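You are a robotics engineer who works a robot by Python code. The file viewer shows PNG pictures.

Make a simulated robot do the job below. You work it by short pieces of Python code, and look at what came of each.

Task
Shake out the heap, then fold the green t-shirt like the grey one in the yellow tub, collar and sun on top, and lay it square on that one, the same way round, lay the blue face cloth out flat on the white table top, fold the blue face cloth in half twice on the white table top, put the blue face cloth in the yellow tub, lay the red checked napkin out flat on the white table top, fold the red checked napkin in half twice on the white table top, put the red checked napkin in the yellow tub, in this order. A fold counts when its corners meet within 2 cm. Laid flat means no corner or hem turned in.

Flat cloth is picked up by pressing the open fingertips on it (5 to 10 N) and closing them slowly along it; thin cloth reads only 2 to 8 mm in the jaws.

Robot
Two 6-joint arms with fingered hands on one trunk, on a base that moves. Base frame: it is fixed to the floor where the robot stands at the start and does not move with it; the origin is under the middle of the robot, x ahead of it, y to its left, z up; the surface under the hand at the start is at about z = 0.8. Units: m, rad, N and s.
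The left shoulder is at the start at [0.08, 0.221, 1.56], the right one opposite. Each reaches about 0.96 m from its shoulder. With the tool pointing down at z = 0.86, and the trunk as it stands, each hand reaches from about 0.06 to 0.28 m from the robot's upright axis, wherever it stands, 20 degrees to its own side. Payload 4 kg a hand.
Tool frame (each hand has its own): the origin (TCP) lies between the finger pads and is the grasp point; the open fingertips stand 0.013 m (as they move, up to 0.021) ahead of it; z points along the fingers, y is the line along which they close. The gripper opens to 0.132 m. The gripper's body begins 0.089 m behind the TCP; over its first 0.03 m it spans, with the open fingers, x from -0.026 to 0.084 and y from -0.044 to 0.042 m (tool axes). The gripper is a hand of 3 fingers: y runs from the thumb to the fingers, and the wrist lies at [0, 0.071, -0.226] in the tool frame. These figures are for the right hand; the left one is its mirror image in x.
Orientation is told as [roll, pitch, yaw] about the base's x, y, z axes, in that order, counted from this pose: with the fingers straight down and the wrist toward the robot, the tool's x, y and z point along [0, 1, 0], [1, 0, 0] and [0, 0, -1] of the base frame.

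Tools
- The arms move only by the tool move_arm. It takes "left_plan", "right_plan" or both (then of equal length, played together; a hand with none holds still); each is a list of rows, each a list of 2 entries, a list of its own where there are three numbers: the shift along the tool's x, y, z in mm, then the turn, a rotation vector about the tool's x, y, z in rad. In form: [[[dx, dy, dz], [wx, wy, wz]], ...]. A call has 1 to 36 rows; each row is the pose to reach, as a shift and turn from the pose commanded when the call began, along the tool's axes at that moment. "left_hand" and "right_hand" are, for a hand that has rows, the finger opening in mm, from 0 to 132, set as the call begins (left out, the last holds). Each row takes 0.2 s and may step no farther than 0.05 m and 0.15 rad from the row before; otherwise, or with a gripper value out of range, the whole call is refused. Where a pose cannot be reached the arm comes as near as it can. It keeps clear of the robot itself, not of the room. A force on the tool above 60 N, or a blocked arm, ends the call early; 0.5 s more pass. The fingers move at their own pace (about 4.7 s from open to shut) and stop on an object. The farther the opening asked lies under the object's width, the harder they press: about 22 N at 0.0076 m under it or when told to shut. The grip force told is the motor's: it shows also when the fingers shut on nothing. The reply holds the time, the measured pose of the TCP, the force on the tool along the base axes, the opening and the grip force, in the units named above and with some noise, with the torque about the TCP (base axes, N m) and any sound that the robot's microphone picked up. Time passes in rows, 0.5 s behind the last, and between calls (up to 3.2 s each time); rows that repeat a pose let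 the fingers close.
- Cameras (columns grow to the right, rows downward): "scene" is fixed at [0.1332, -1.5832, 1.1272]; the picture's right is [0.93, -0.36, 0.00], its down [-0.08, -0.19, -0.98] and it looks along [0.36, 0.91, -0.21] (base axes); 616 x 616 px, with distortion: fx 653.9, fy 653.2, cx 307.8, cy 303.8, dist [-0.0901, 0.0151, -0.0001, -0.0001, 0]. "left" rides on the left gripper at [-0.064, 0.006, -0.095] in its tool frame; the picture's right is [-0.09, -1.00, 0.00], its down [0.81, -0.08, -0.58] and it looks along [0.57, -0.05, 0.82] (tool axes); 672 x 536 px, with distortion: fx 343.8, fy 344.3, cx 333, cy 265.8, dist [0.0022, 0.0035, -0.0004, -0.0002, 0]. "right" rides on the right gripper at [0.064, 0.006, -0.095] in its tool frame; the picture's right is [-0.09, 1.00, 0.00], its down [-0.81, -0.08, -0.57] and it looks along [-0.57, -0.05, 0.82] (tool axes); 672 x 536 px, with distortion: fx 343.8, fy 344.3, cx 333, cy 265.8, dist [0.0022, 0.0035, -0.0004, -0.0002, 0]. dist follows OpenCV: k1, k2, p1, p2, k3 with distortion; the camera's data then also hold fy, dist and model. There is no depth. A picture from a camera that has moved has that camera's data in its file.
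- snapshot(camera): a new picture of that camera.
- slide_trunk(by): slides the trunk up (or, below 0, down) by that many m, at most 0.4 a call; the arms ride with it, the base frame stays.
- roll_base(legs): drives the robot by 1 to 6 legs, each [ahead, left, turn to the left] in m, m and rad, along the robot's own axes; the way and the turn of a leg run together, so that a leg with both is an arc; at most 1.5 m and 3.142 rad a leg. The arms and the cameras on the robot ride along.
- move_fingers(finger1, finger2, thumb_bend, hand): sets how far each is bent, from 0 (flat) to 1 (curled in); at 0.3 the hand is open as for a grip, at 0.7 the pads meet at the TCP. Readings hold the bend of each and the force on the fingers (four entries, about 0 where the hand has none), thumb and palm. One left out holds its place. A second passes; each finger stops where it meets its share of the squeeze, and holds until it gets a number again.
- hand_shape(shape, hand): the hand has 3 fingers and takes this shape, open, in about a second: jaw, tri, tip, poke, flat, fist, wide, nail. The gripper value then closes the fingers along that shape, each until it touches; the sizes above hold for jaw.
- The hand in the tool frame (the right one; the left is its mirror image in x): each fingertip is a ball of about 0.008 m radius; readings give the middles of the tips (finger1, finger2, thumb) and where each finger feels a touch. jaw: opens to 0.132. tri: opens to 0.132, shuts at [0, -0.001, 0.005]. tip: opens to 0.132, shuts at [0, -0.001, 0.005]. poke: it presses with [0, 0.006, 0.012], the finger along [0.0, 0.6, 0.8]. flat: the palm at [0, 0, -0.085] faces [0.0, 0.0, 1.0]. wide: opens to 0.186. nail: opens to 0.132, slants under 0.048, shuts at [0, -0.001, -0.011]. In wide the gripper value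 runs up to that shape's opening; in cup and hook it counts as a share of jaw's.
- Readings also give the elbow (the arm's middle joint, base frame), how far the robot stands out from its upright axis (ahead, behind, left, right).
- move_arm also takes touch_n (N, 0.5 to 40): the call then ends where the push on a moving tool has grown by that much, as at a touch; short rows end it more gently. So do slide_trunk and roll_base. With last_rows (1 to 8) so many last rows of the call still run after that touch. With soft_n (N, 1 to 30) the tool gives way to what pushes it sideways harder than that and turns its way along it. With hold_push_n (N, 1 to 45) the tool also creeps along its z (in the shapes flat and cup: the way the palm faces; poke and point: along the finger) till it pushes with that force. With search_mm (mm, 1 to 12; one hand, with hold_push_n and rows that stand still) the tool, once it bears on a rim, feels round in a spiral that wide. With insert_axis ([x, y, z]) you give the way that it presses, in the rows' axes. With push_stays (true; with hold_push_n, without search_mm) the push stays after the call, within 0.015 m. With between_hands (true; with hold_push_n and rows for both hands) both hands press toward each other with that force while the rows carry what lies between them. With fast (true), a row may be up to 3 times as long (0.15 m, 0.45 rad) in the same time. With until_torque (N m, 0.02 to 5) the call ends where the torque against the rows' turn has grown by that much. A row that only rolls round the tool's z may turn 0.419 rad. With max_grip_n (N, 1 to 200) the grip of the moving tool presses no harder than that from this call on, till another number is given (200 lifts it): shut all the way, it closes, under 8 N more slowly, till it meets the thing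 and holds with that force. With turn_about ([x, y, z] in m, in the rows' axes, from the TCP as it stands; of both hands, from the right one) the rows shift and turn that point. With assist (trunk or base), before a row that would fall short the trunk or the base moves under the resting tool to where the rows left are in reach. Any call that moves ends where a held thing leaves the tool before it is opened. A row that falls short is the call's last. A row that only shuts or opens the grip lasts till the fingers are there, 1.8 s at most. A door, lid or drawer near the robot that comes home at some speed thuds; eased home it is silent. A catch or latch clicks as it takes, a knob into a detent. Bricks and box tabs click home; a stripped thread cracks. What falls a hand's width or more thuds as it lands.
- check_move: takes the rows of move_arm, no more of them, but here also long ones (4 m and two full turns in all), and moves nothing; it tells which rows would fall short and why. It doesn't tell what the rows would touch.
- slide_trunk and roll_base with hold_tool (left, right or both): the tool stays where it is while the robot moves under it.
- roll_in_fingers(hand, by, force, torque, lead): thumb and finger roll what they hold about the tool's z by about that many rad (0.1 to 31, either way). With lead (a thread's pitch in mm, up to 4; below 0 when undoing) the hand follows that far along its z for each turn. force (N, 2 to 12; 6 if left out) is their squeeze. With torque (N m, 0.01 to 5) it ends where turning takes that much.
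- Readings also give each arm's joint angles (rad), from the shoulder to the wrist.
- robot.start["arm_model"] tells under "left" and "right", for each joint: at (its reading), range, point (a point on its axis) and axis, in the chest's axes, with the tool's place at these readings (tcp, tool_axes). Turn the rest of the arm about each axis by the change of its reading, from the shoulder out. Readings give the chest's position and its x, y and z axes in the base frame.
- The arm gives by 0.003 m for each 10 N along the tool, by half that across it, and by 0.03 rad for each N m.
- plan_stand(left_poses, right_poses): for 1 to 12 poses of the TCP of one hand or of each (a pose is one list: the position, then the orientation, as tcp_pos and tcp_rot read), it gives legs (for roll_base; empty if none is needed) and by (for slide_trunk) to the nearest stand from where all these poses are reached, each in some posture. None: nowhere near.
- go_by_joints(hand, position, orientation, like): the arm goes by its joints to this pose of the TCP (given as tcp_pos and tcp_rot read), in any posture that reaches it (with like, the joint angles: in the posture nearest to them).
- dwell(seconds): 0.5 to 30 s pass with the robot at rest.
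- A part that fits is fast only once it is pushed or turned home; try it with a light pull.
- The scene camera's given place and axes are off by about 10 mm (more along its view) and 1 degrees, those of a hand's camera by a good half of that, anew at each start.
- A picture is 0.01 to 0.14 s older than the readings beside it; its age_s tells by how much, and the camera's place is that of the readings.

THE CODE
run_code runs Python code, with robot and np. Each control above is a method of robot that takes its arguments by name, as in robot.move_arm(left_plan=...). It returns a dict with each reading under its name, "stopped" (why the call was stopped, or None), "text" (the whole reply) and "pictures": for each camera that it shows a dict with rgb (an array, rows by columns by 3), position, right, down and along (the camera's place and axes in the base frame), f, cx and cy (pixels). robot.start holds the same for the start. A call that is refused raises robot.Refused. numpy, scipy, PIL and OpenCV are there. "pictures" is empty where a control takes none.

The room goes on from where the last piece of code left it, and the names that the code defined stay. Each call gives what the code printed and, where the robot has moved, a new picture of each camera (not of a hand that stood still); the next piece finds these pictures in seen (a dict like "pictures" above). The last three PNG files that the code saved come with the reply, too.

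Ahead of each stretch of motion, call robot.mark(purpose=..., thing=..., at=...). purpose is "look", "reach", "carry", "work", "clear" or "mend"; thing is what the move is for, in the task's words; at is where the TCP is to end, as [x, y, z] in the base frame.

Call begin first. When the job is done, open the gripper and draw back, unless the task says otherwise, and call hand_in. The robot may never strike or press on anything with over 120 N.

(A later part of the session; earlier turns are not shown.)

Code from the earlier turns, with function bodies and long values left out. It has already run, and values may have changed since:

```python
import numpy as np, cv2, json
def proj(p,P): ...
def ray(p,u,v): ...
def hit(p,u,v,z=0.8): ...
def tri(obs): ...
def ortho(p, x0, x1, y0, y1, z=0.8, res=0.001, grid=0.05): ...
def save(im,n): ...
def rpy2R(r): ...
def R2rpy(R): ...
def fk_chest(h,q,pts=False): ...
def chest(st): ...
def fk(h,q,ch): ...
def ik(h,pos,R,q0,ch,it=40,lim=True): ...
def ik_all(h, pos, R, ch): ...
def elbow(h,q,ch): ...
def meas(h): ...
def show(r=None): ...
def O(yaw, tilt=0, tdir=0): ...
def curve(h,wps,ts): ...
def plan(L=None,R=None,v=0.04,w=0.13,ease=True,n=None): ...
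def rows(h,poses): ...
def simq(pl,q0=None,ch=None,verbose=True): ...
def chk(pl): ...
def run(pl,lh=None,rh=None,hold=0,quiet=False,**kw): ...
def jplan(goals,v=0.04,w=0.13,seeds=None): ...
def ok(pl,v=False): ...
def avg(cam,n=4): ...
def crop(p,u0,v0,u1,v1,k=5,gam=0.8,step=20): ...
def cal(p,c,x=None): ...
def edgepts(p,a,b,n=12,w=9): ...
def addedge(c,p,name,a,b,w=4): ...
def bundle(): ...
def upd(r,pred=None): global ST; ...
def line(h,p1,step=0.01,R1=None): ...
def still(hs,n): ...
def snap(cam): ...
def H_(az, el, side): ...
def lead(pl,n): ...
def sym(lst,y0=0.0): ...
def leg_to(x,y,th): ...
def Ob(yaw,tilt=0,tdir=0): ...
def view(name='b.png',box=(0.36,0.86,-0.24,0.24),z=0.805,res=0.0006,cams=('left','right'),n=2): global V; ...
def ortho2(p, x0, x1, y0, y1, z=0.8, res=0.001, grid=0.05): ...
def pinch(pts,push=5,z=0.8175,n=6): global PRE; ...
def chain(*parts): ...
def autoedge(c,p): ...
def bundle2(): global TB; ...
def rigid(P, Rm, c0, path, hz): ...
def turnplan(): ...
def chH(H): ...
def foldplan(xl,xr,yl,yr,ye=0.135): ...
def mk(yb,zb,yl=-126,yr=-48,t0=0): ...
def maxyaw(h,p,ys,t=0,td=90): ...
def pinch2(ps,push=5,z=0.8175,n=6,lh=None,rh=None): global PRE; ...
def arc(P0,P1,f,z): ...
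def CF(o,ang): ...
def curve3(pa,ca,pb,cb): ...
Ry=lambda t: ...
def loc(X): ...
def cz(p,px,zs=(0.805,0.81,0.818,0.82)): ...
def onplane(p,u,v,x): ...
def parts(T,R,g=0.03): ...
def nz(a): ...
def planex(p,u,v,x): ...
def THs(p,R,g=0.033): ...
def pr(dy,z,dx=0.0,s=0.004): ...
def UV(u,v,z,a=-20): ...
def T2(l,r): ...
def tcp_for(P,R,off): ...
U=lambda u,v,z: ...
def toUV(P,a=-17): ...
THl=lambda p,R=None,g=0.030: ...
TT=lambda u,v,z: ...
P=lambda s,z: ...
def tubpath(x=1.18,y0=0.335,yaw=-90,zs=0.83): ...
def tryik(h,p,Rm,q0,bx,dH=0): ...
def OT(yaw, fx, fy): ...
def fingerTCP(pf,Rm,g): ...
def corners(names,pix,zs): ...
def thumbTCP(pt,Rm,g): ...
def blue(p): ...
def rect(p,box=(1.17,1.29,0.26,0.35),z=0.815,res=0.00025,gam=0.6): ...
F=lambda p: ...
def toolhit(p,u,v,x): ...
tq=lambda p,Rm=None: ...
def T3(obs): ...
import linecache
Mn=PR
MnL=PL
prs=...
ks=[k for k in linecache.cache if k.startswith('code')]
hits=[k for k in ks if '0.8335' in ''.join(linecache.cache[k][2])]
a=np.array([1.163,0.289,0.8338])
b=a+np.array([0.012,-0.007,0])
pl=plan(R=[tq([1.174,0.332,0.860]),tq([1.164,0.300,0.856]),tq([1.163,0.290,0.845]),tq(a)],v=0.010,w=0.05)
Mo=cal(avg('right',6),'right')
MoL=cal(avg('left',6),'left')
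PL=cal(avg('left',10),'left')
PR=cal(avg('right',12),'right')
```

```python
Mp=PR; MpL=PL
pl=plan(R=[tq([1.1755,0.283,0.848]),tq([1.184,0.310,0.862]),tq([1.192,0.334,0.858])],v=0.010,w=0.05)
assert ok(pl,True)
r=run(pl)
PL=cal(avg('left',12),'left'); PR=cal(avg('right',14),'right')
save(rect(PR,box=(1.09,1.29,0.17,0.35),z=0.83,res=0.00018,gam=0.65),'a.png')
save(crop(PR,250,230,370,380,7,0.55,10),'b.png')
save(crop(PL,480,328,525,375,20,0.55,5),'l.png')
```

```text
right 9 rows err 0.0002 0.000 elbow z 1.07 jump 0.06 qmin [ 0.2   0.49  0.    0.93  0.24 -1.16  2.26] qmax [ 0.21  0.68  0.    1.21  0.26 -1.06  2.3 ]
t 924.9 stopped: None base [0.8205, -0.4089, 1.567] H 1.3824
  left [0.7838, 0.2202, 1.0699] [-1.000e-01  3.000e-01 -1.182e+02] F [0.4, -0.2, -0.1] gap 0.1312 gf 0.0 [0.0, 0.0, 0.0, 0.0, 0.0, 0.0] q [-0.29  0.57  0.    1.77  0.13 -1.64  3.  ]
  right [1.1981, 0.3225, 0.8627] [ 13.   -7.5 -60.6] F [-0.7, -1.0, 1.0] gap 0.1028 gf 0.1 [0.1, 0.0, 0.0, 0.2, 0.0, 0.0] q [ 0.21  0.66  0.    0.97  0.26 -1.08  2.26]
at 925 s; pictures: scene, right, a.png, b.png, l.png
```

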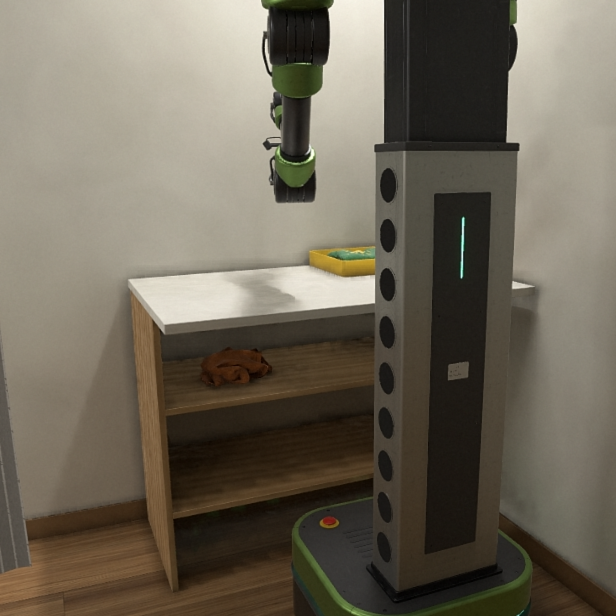

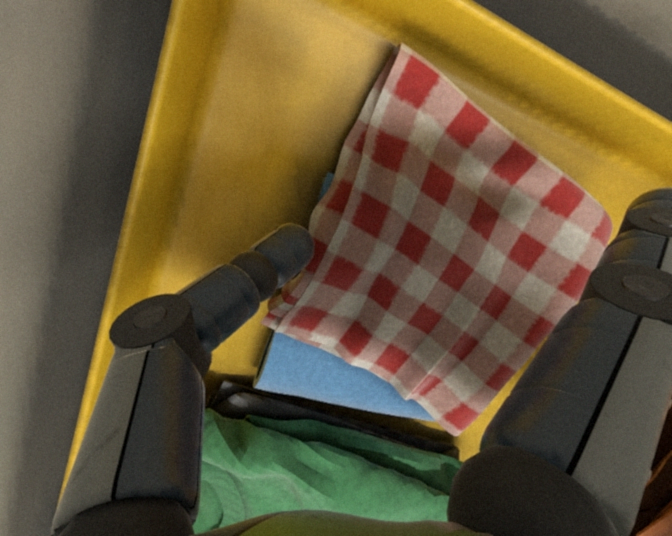

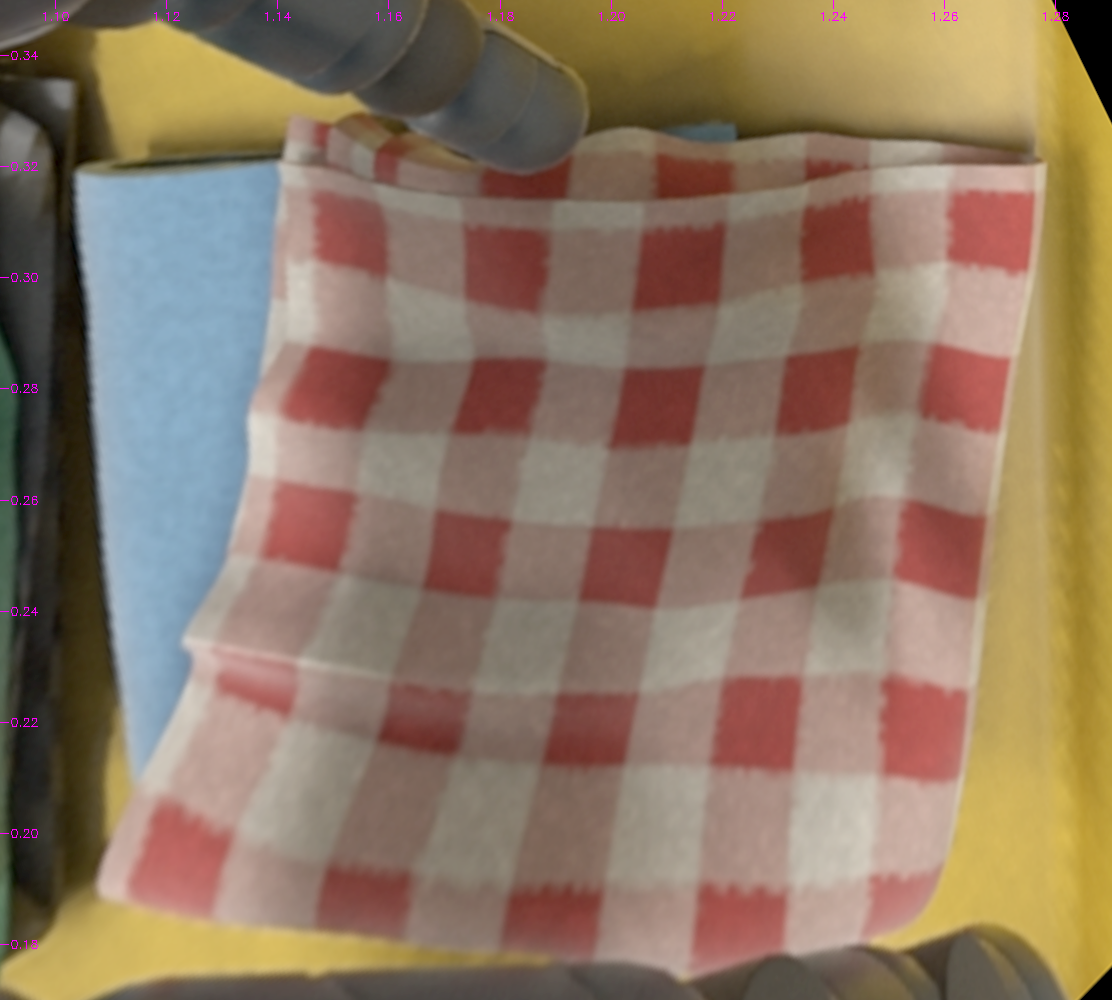

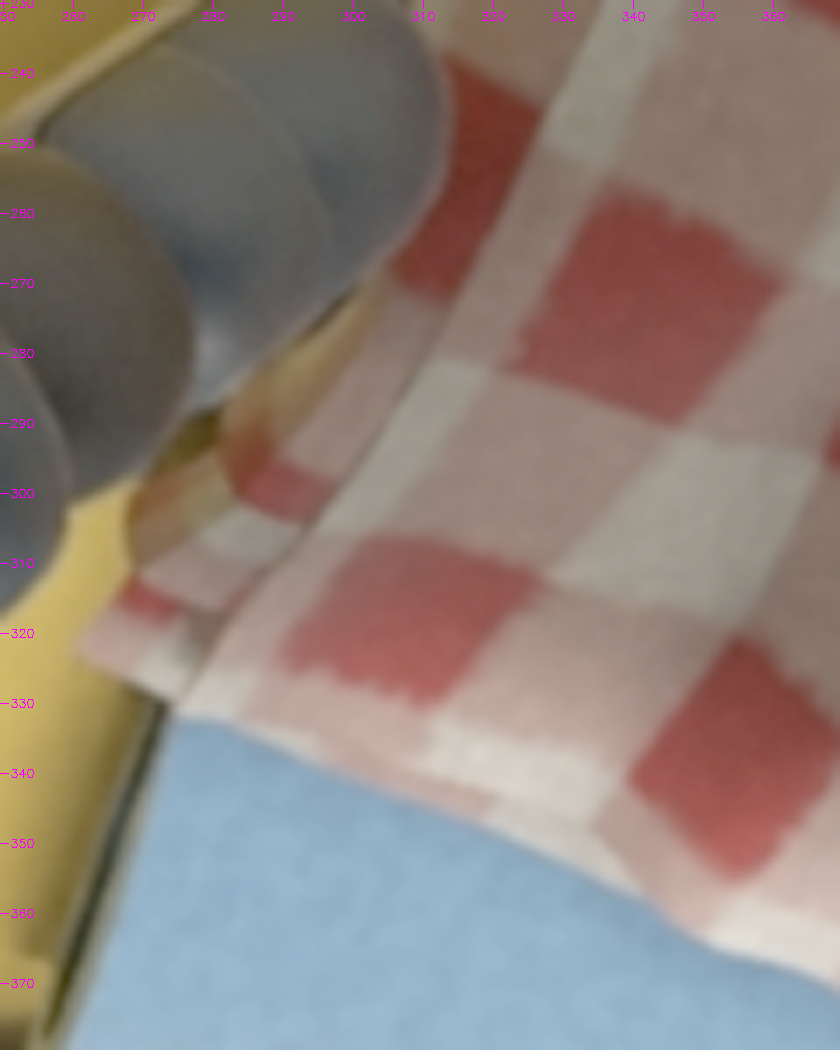

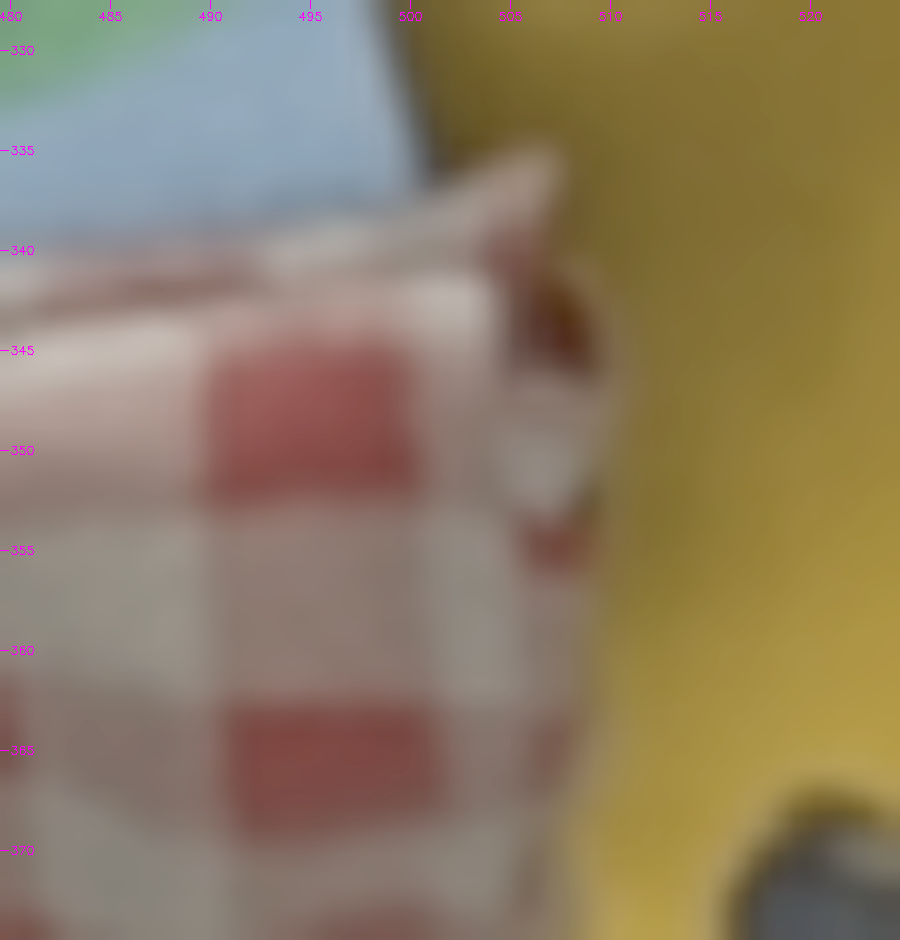

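```python
Mq=PR; MqL=PL
print('L1',T2((507,334.8),(260,322)))
print('L4',T2((504,341.3),(274,331.5)))
print('L2 ridge',T2((509.5,346.5),(269,312)))
print('L2 corner',T2((508.3,341.3),(268,302)))
print('L3 ridge',T2((508.5,353),(283,300)))
for z in (0.828,0.832,0.836): 
    p=hit(PR,281,290,z);print('L3c',p.round(4),proj(PL,p).round(1))
print('L3 red ridge',T2((508,363),(305,268)))
print('L3 3-view',T3([(Mn,310,290),(Mq,281,293)]), 'L2',T3([(Mn,297,298),(Mq,268,302)]))
```

```text
L1 (array([1.1408, 0.329 , 0.8267]), np.float64(0.1))
L4 (array([1.1426, 0.3219, 0.8345]), np.float64(0.1))
L2 ridge (array([1.1531, 0.3276, 0.8367]), np.float64(1.3))
L2 corner (array([1.1534, 0.3292, 0.8278]), np.float64(0.3))
L3 ridge (array([1.1626, 0.3243, 0.8394]), np.float64(1.2))
L3c [1.1618 0.3258 0.828 ] [506.6 345.9]
L3c [1.1636 0.3264 0.832 ] [508.3 348.8]
L3c [1.1654 0.3269 0.836 ] [510.1 351.7]
L3 red ridge (array([1.1815, 0.3211, 0.8411]), np.float64(1.5))
L3 3-view (array([1.1595, 0.3247, 0.8269]), np.float64(1.3)) L2 (array([1.156 , 0.3299, 0.8334]), np.float64(0.6))
at 925 s; pictures: none, as the robot has not moved
```

```python
robot.mark(purpose="mend",thing="red checked napkin",at=[float(x) for x in tq([1.172,0.3225,0.834])[0]])
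pl=plan(R=[tq([1.185,0.3305,0.848]),tq([1.182,0.325,0.841]),tq([1.181,0.3205,0.834])],v=0.005)
r=run(pl,quiet=True)
Mr=cal(avg('right',8),'right'); MrL=cal(avg('left',8),'left')
r=run(plan(R=[tq([1.172,0.3225,0.834])],v=0.003))
PL=cal(avg('left',10),'left'); PR=cal(avg('right',12),'right')
save(np.vstack([rect(p,box=(1.09,1.29,0.28,0.36),z=0.83,res=0.00017,gam=0.6)[:470,:1170] for p in (Mq,Mr,PR)]),'a.png')
save(np.hstack([crop(p,485,325,525,385,9,0.6,10) for p in (MqL,MrL,PL)]),'l.png')
```

```text
t 928.3 stopped: None base [0.8205, -0.4089, 1.567] H 1.3824
  left [0.7838, 0.2203, 1.0698] [-1.000e-01  2.000e-01 -1.182e+02] F [0.4, -0.3, -0.2] gap 0.1312 gf 0.1 [0.0, 0.1, 0.0, 0.0, 0.0, 0.1] q [-0.29  0.57  0.    1.77  0.13 -1.64  3.  ]
  right [1.1779, 0.3113, 0.8391] [ 12.9  -7.6 -60.6] F [-0.2, -0.9, 1.0] gap 0.1028 gf 0.1 [0.0, 0.0, 0.1, 0.1, 0.1, 0.0] q [ 0.18  0.61  0.    0.98  0.25 -1.04  2.28]
at 928 s; pictures: scene, right, a.png, l.png
```

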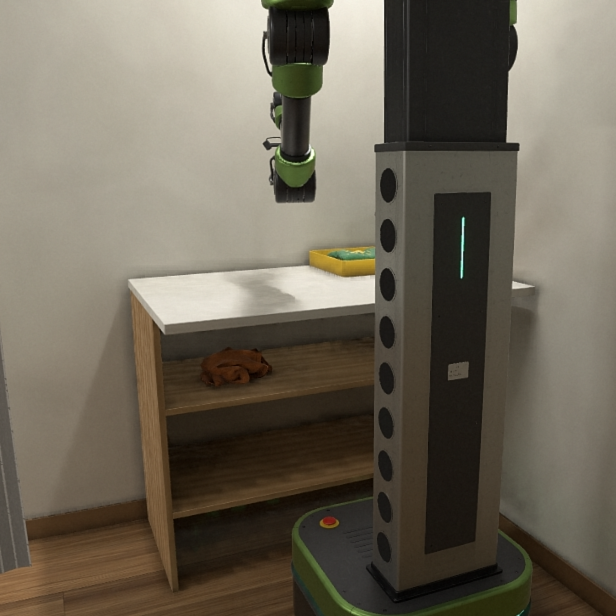

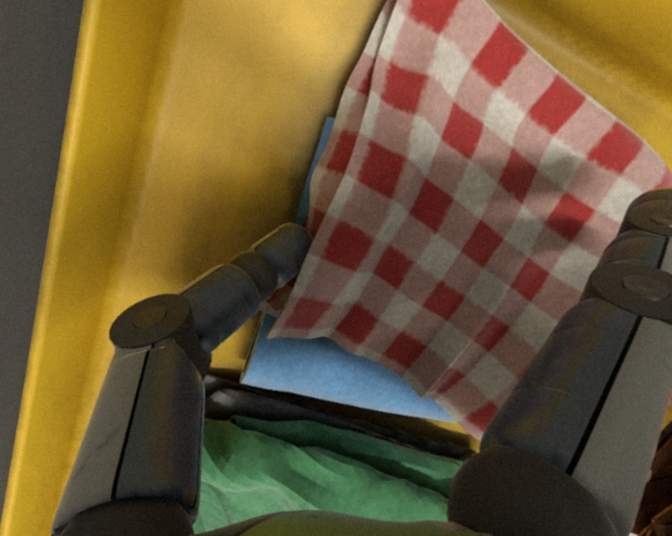

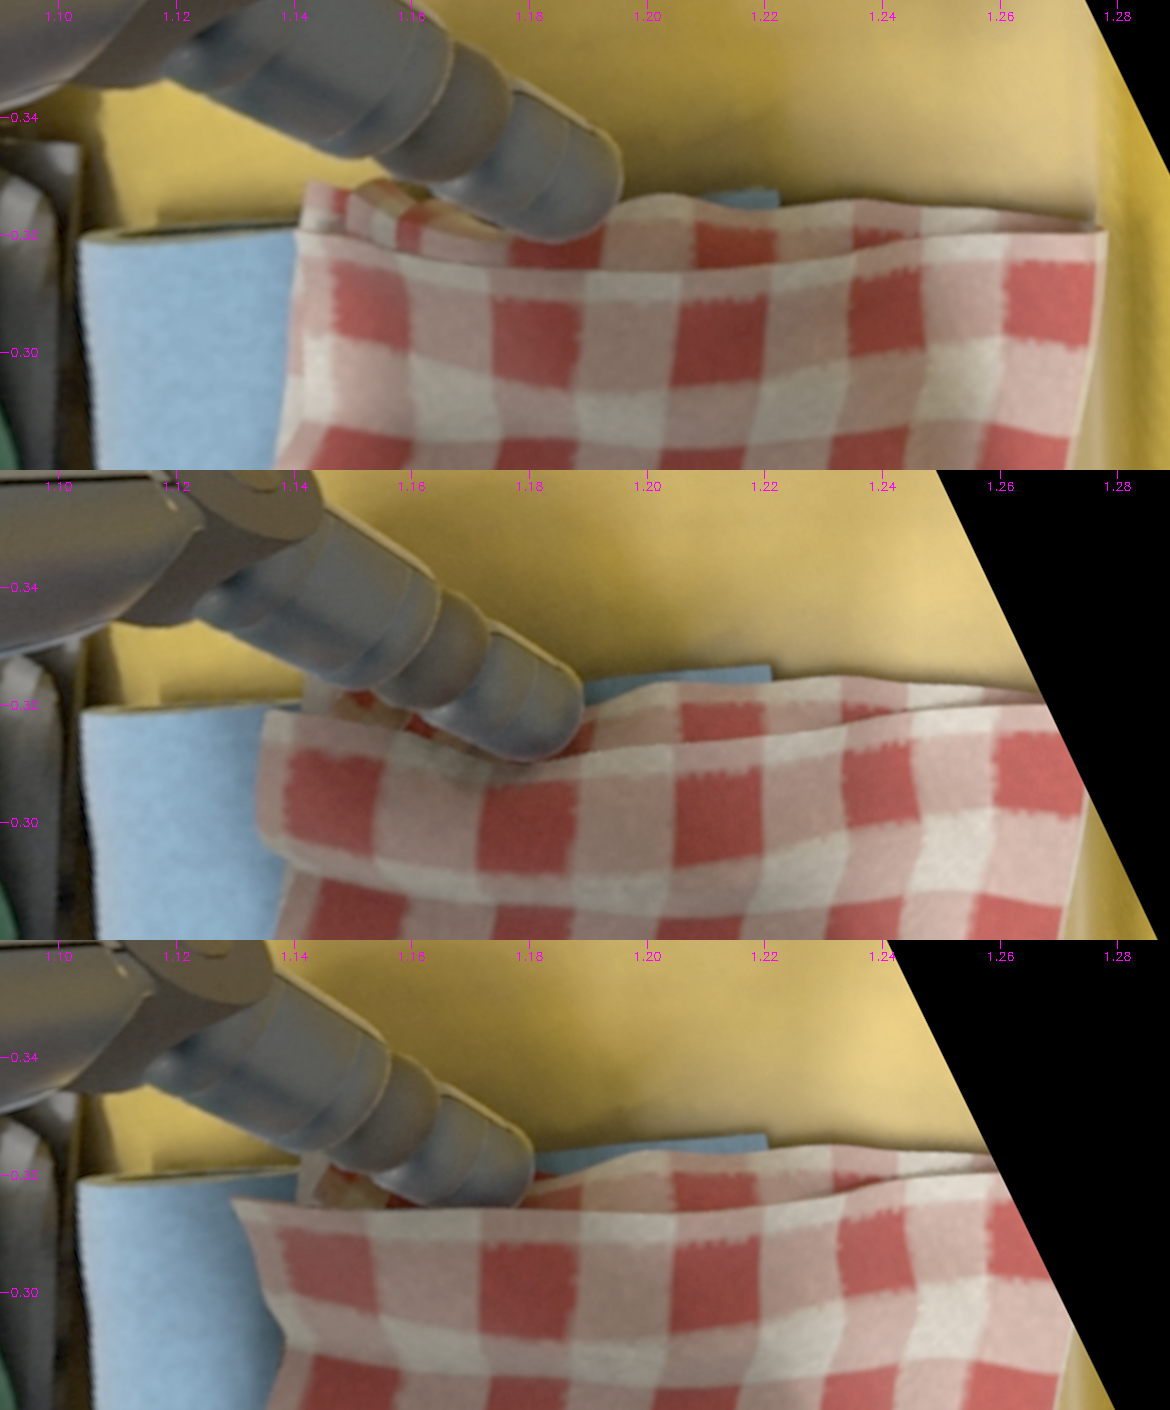

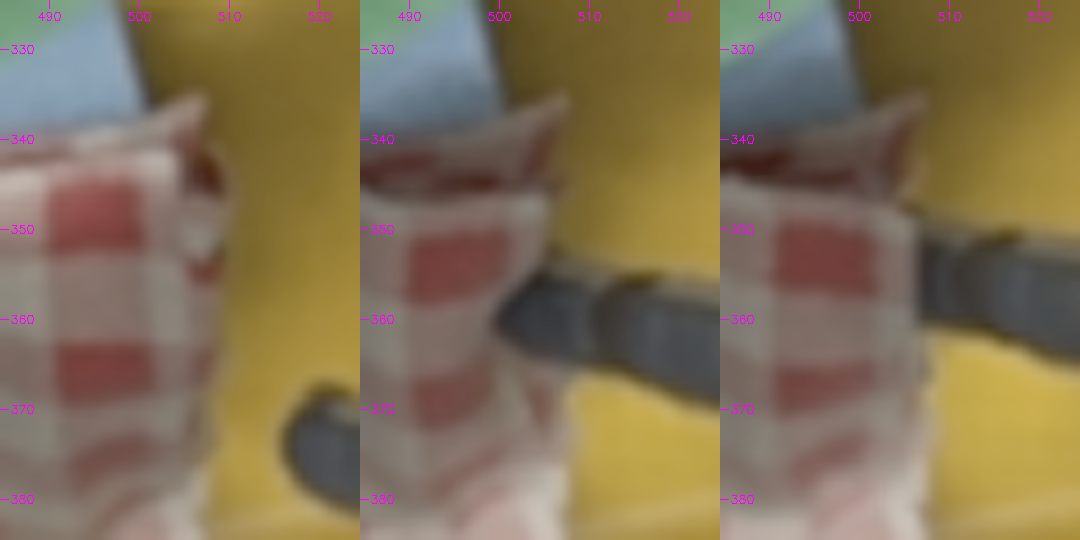

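```python
Ms=PR; MsL=PL
PR=cal(avg('right',20),'right')
save(np.hstack([crop(p,245,200,345,360,6,0.5,10) for p in (Mr,PR)]),'a.png')
save(crop(PL,470,328,520,378,20,0.45,5),'l.png')
```

```text
at 928 s; pictures: a.png, l.png
```

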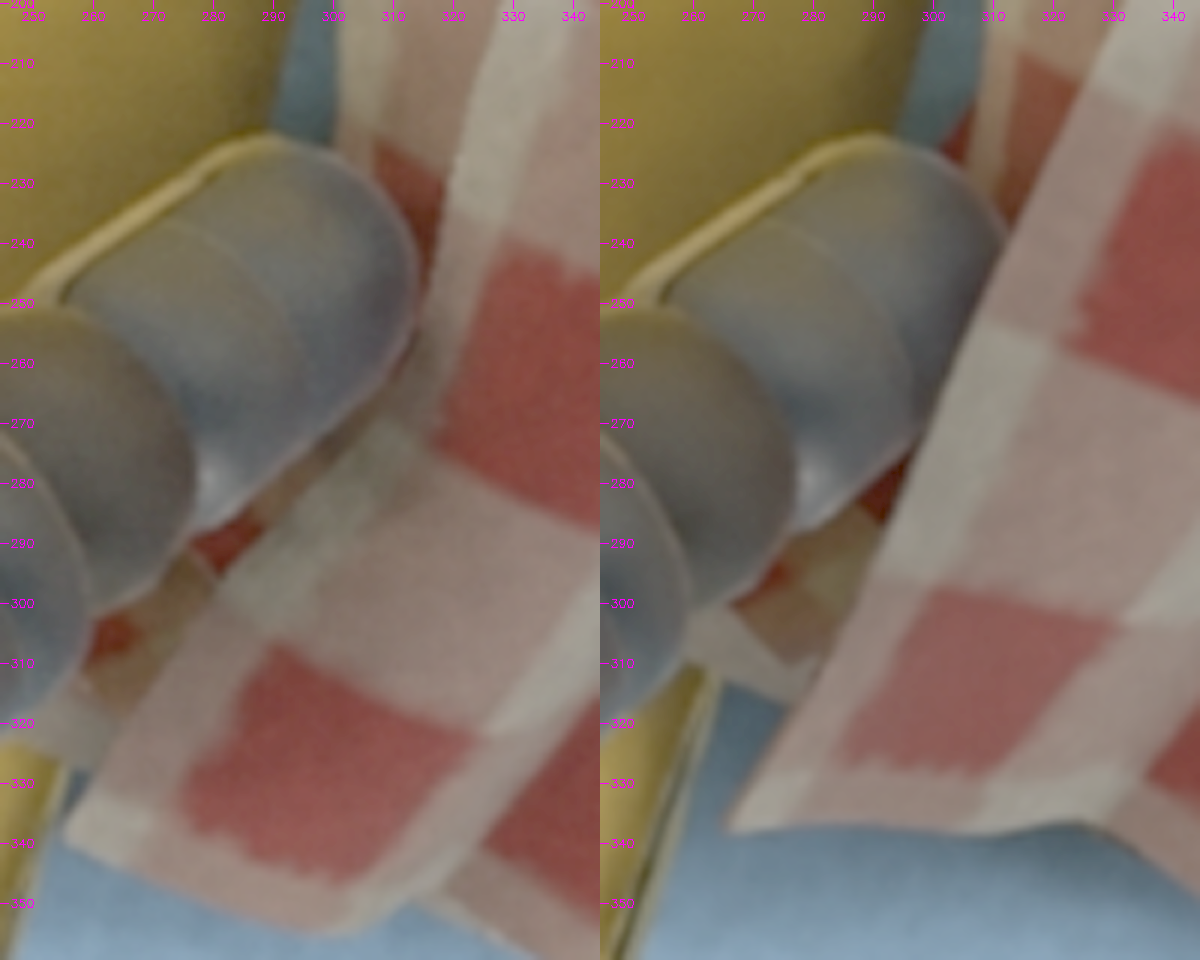

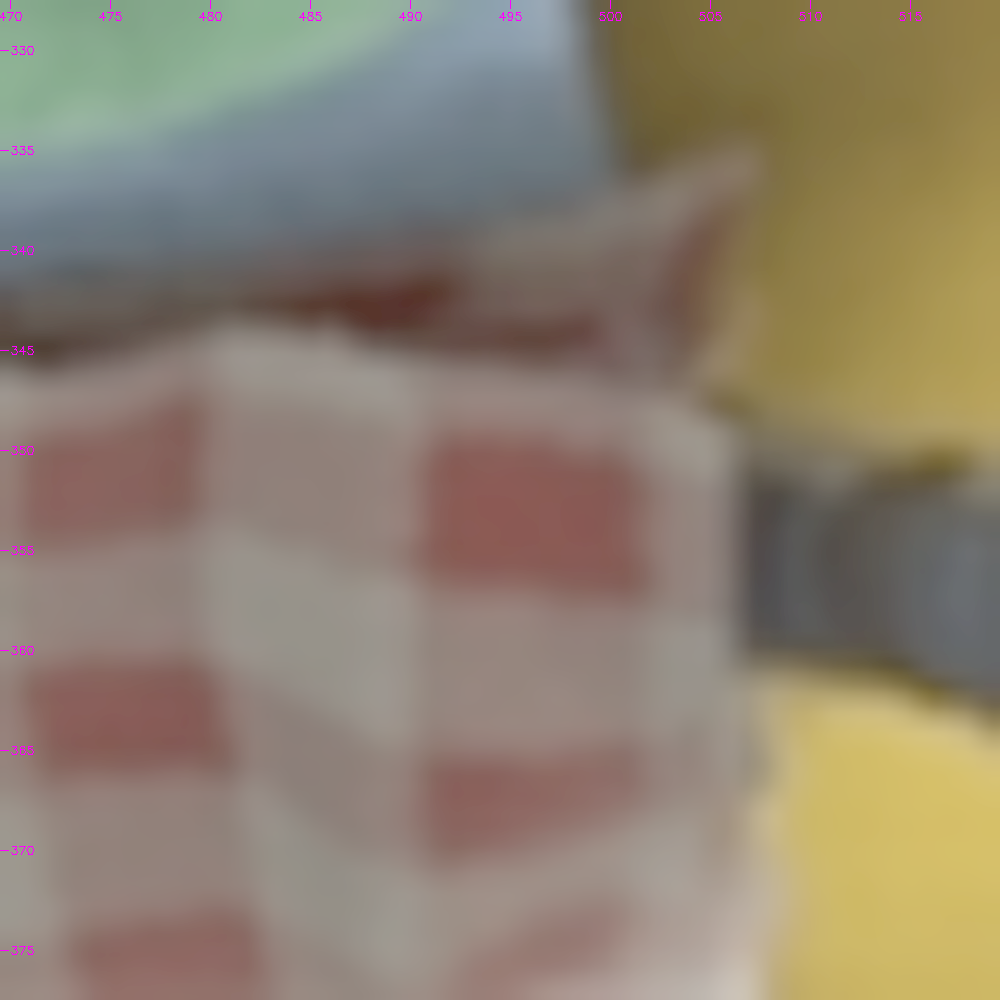

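```python
robot.mark(purpose="clear",thing="red checked napkin",at=[float(x) for x in tq([1.192,0.340,0.858])[0]])
pl=plan(R=[tq([1.169,0.327,0.838]),tq([1.170,0.338,0.841]),tq([1.182,0.343,0.850]),tq([1.194,0.341,0.858])],v=0.006)
r=run(pl)
PL=cal(avg('left',12),'left'); PR=cal(avg('right',14),'right')
save(rect(PR,box=(1.09,1.29,0.17,0.35),z=0.83,res=0.00018,gam=0.65),'a.png')
save(crop(PR,255,230,375,380,7,0.55,10),'b.png')
save(crop(PL,480,328,525,375,20,0.55,5),'l.png')
```

```text
t 930.8 stopped: None base [0.8205, -0.4089, 1.567] H 1.3824
  left [0.7839, 0.2203, 1.0698] [-1.000e-01  2.000e-01 -1.182e+02] F [0.4, 0.0, -0.2] gap 0.1312 gf 0.1 [0.0, 0.0, 0.1, 0.0, 0.1, 0.0] q [-0.29  0.57  0.    1.77  0.13 -1.64  3.  ]
  right [1.1988, 0.3299, 0.8628] [ 13.   -7.4 -61. ] F [-0.9, -0.8, 1.4] gap 0.1028 gf 0.0 [0.1, 0.0, 0.0, 0.1, 0.1, 0.0] q [ 0.21  0.69  0.    0.92  0.26 -1.06  2.26]
at 931 s; pictures: scene, right, a.png, b.png, l.png
```

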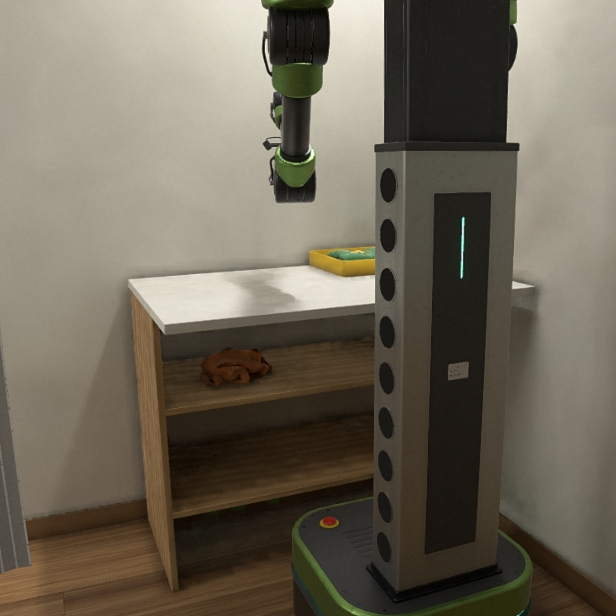

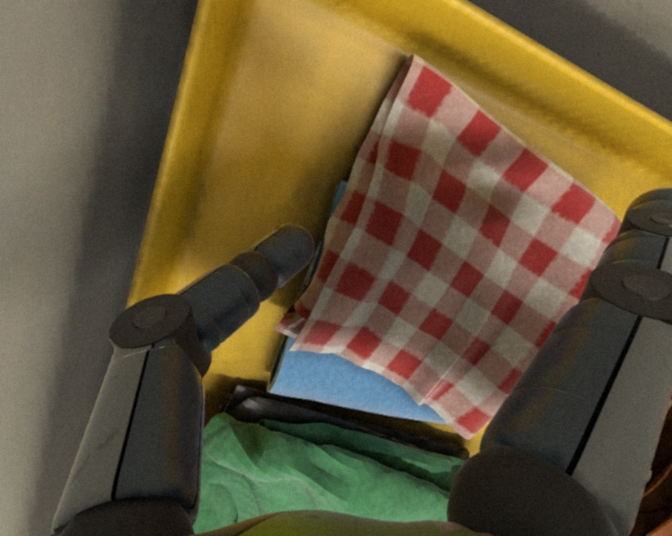

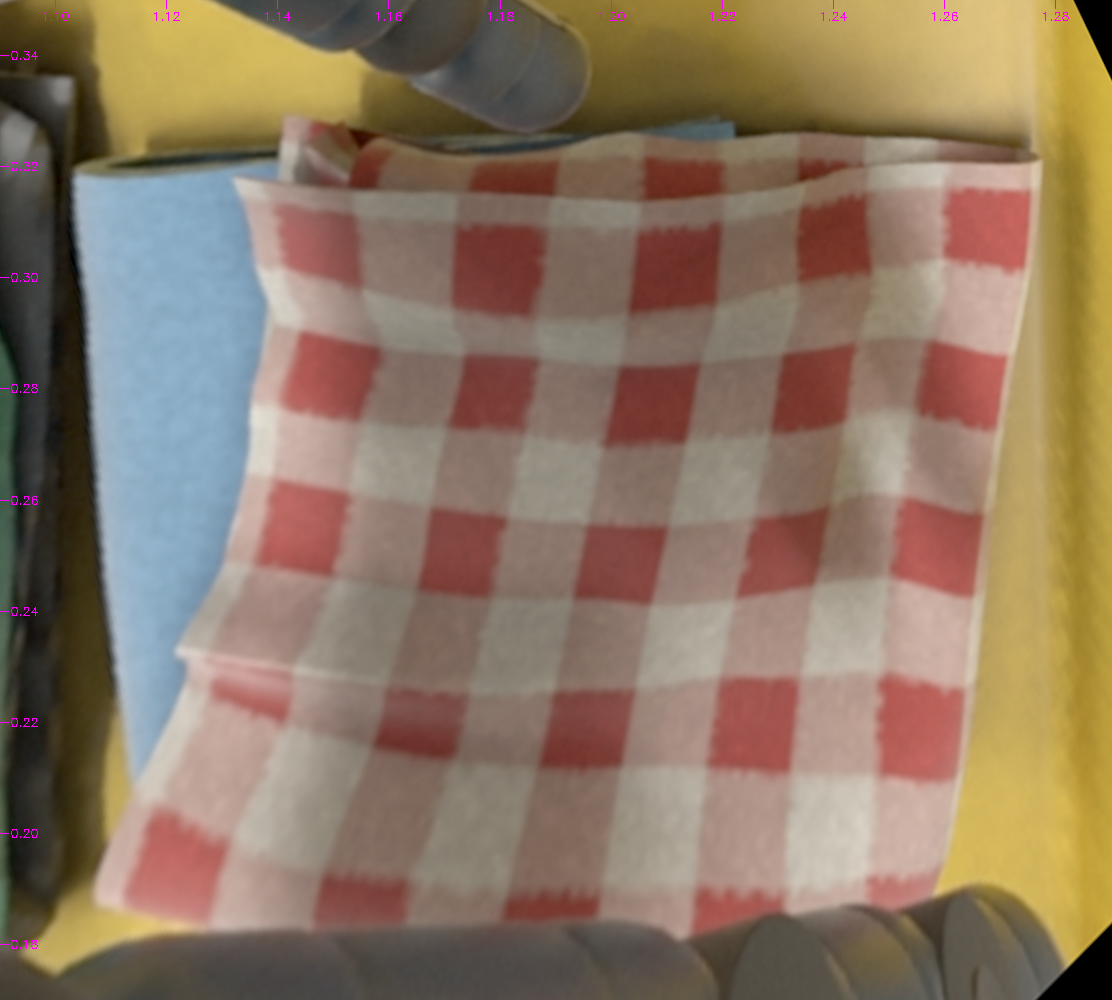

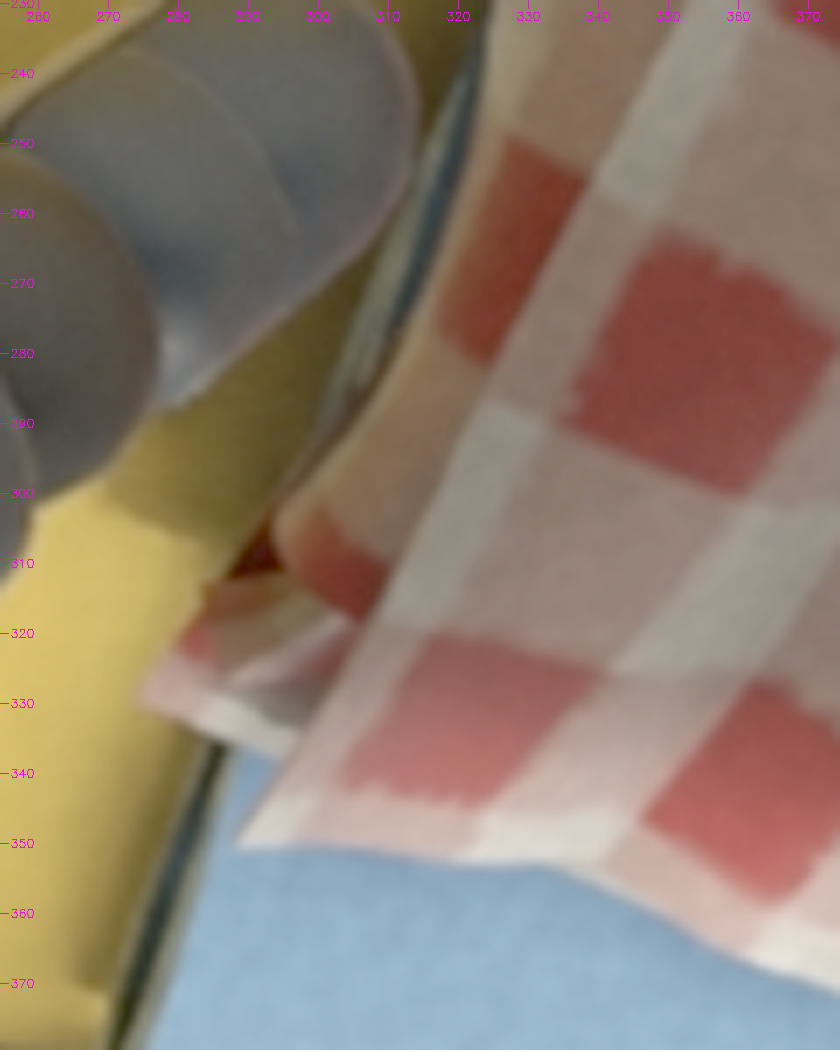

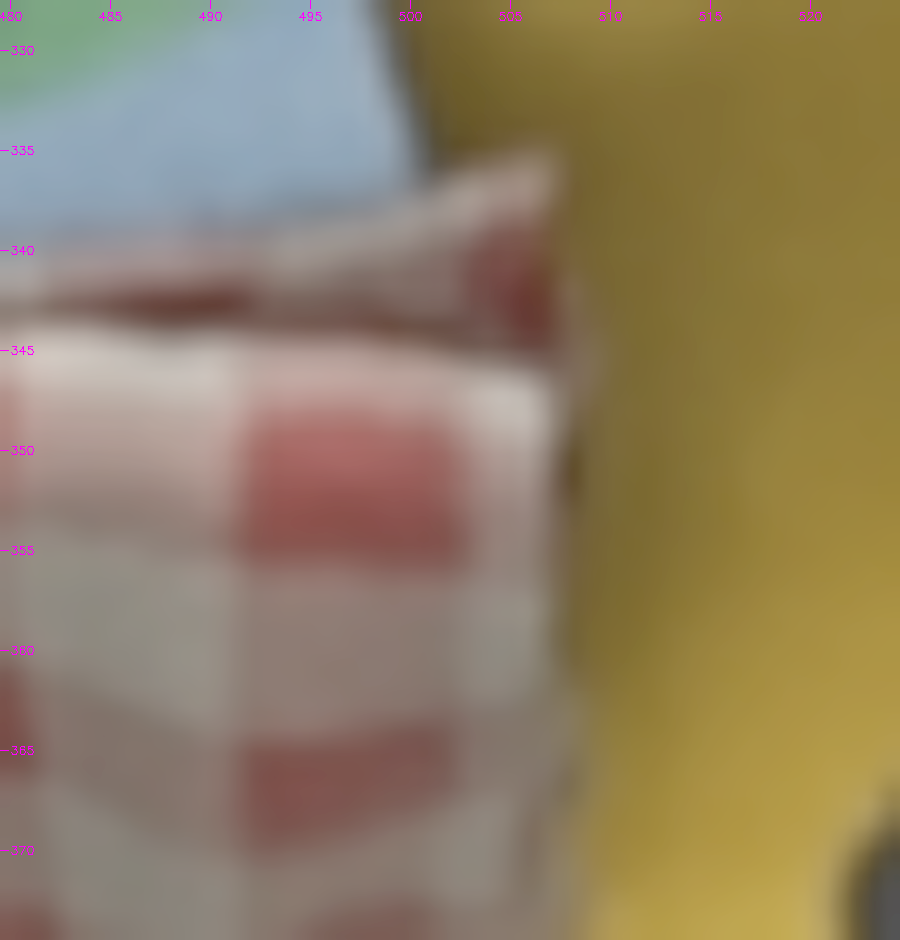

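```python
Mt=PR; MtL=PL
P1=T2((507,334.8),(274,329));P4=T2((507,346.5),(288.5,351));print('L1',P1,'L4',P4)
for nm,px in (('L2c',(283.5,312.5)),('L2ridge',(287,327)),('L3c',(293.5,304)),('L3ridge',(305,317))):
    for z in (0.828,0.832,0.836,0.84,0.844):
        p=hit(PR,*px,z);print(nm,p.round(4),proj(PL,p).round(1),round(1000*np.linalg.norm(p-P1[0]),1),round(1000*np.linalg.norm(p-P4[0]),1))
print('L1-L4',np.linalg.norm(P1[0]-P4[0]))
```

```text
L1 (array([1.1399, 0.3289, 0.8272]), np.float64(0.1)) L4 (array([1.1413, 0.3216, 0.8447]), np.float64(0.4))
L2c [1.1509 0.328  0.828 ] [507.3 340.6] 11.1 20.3
L2c [1.153  0.3286 0.832 ] [509.2 343.6] 14.0 18.7
L2c [1.1551 0.3293 0.836 ] [511.1 346.7] 17.6 18.1
L2c [1.1572 0.33   0.84  ] [513.  349.8] 21.6 18.6
L2c [1.1593 0.3307 0.844 ] [515.  352.9] 25.8 20.2
L2ridge [1.1437 0.3233 0.828 ] [503.3 338. ] 6.8 17.0
L2ridge [1.146  0.3241 0.832 ] [505.3 341.1] 9.1 13.8
L2ridge [1.1483 0.3249 0.836 ] [507.3 344.3] 12.8 11.6
L2ridge [1.1506 0.3258 0.84  ] [509.3 347.5] 17.0 11.2
L2ridge [1.1529 0.3266 0.844 ] [511.3 350.7] 21.3 12.6
L3c [1.1571 0.325  0.828 ] [505.6 344. ] 17.7 23.3
L3c [1.1591 0.3258 0.832 ] [507.5 346.9] 20.0 22.2
L3c [1.161  0.3265 0.836 ] [509.4 349.9] 23.0 22.1
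L3c [1.163  0.3273 0.84  ] [511.4 352.9] 26.4 22.9
L3c [1.1649 0.3281 0.844 ] [513.3 355.9] 30.1 24.5
L3ridge [1.1523 0.3169 0.828 ] [499.2 343.2] 17.3 20.5
L3ridge [1.1543 0.3178 0.832 ] [501.2 346.2] 18.8 18.6
L3ridge [1.1564 0.3188 0.836 ] [503.3 349.2] 21.2 17.6
L3ridge [1.1585 0.3198 0.84  ] [505.3 352.2] 24.3 17.9
L3ridge [1.1605 0.3208 0.844 ] [507.4 355.2] 27.8 19.3
L1-L4 0.019013153341831523
at 931 s; pictures: none, as the robot has not moved
```

```python
robot.mark(purpose="mend",thing="red checked napkin",at=[float(x) for x in tq([1.170,0.311,0.834])[0]])
pl=plan(R=[tq([1.183,0.320,0.864]),tq([1.174,0.302,0.855]),tq([1.1735,0.301,0.834])],v=0.009)
r=run(pl,quiet=True)
Mu=cal(avg('right',8),'right'); MuL=cal(avg('left',8),'left')
r=run(plan(R=[tq([1.170,0.310,0.834])],v=0.003))
PL=cal(avg('left',10),'left'); PR=cal(avg('right',12),'right')
save(np.vstack([rect(p,box=(1.09,1.29,0.28,0.36),z=0.83,res=0.00017,gam=0.6)[:470,:1170] for p in (Mt,Mu,PR)]),'a.png')
save(np.hstack([crop(p,485,325,525,385,9,0.6,10) for p in (MtL,MuL,PL)]),'l.png')
```

```text
t 934.5 stopped: None base [0.8205, -0.4089, 1.567] H 1.3824
  left [0.7838, 0.2203, 1.0699] [-1.000e-01  3.000e-01 -1.182e+02] F [0.4, 0.0, 0.1] gap 0.1312 gf 0.0 [0.0, 0.0, 0.0, 0.0, 0.0, 0.1] q [-0.29  0.57  0.    1.77  0.13 -1.64  3.  ]
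  right [1.1752, 0.2982, 0.8394] [ 12.9  -7.5 -60.5] F [0.0, -1.2, 1.5] gap 0.1021 gf 0.0 [0.1, 0.0, 0.0, 0.0, 0.0, 0.0] q [ 0.18  0.56  0.    1.07  0.25 -1.08  2.29]
at 935 s; pictures: scene, right, a.png, l.png
```

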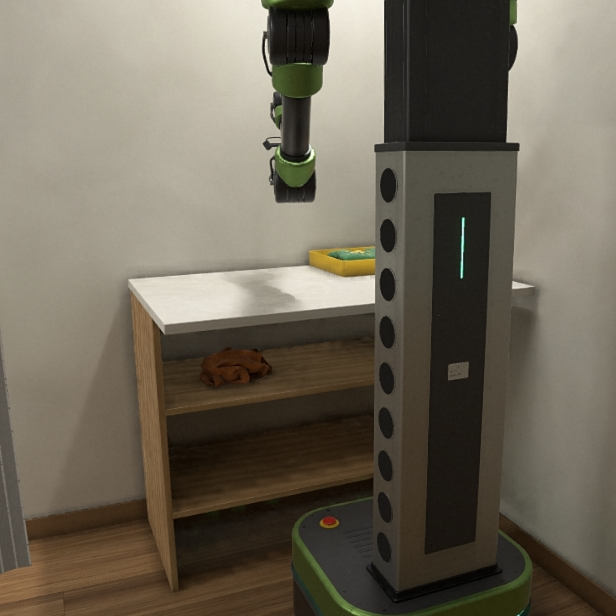

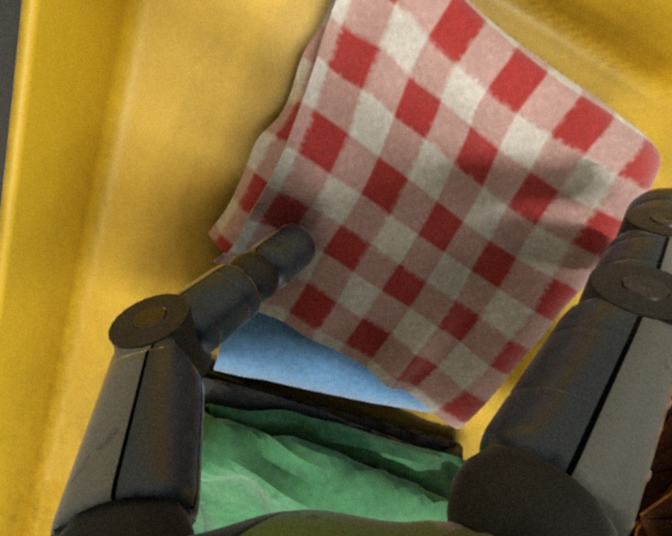

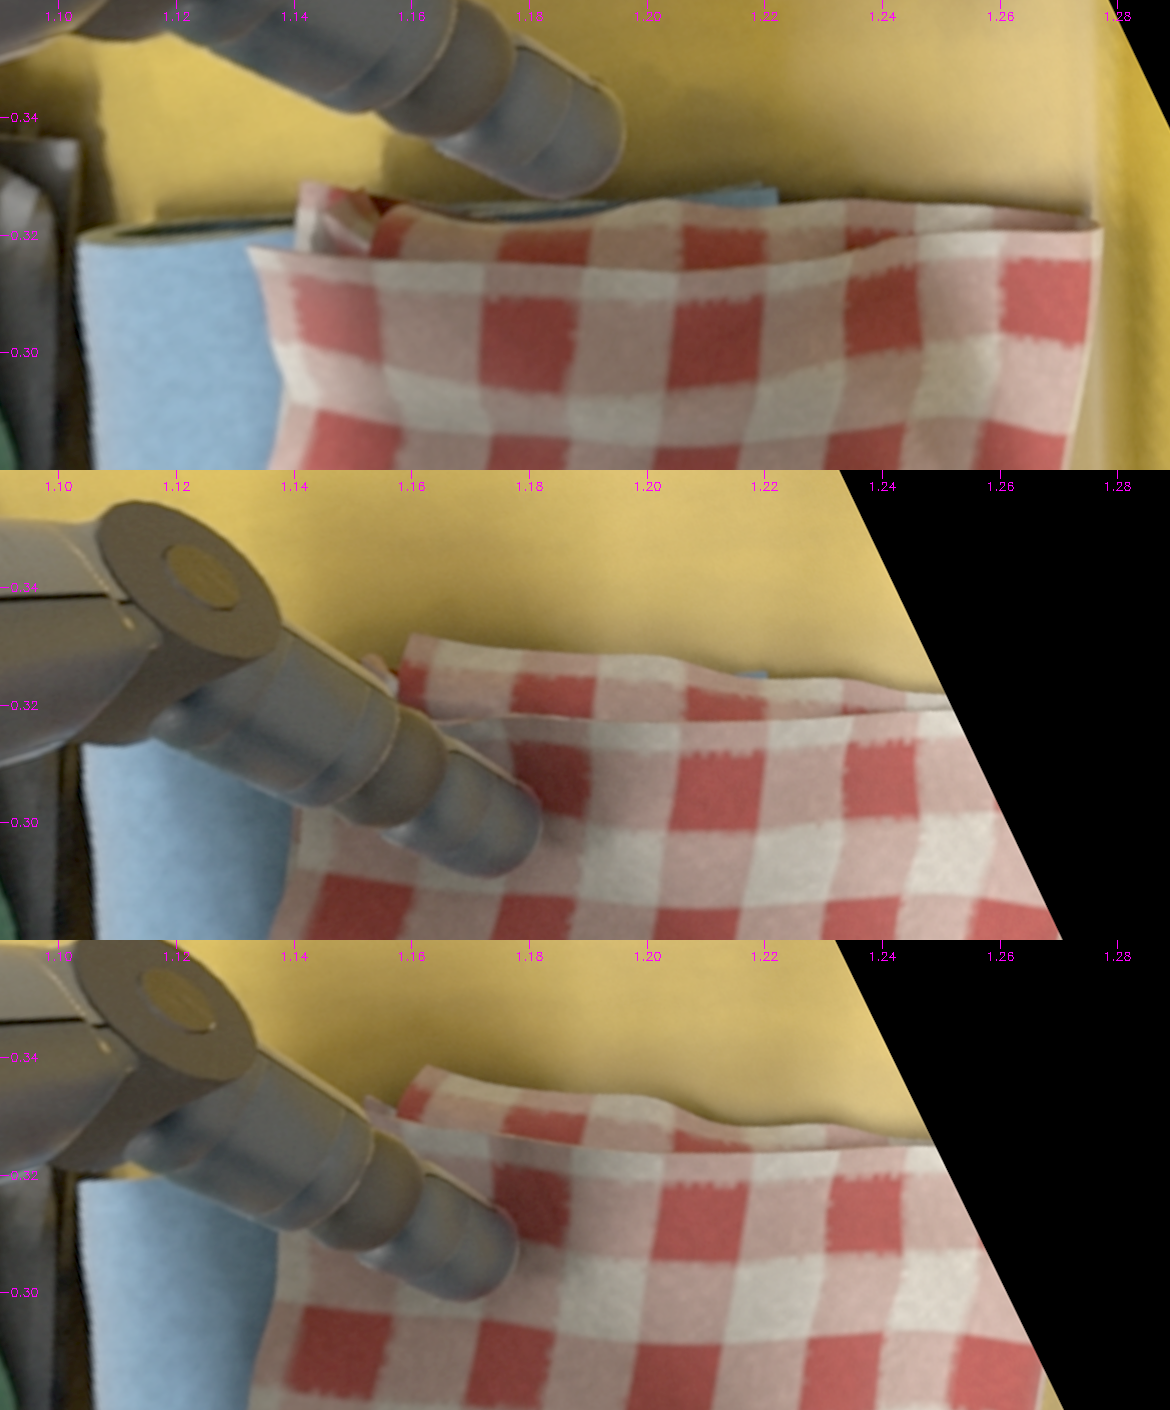

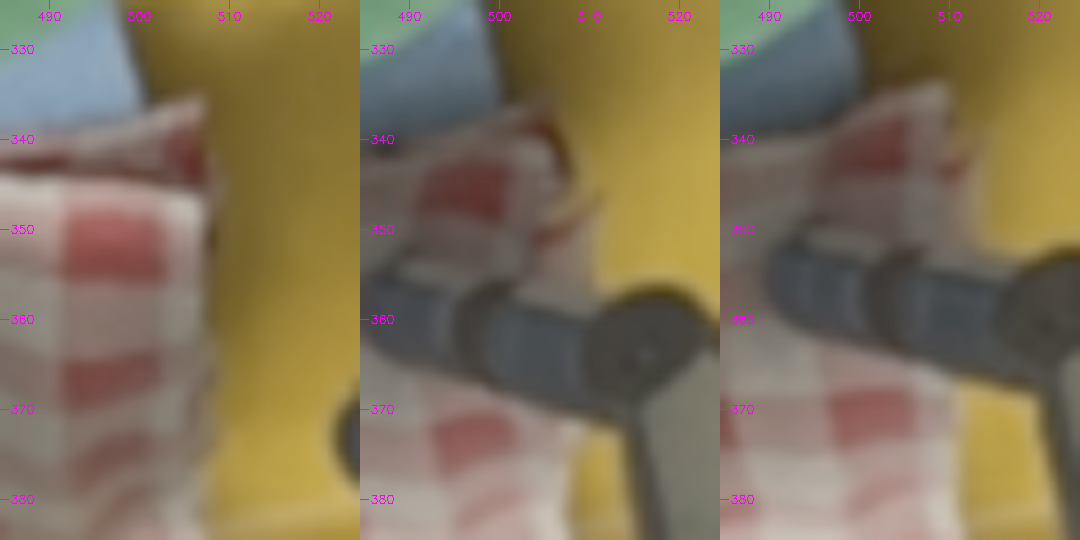

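```python
Mv=PR; MvL=PL
PL=cal(avg('left',16),'left'); PR=cal(avg('right',16),'right')
save(crop(PR,190,170,310,330,6.5,0.5,10),'a.png')
save(crop(PL,485,325,525,365,24,0.5,5),'l.png')
for z in (0.82,0.825,0.83,0.835):
    p=hit(PR,208.5,233,z);print('L3',p.round(4),proj(PL,p).round(1),'L4',hit(PL,510,333.5,z).round(4))
```

```text
L3 [1.1588 0.3396 0.82  ] [514.2 337.8] L4 [1.1478 0.335  0.82  ]
L3 [1.1605 0.339  0.825 ] [515.4 341.3] L4 [1.1417 0.3336 0.825 ]
L3 [1.1623 0.3384 0.83  ] [516.6 345. ] L4 [1.1355 0.3322 0.83  ]
L3 [1.1641 0.3378 0.835 ] [517.9 348.7] L4 [1.1293 0.3307 0.835 ]
at 935 s; pictures: a.png, l.png
```

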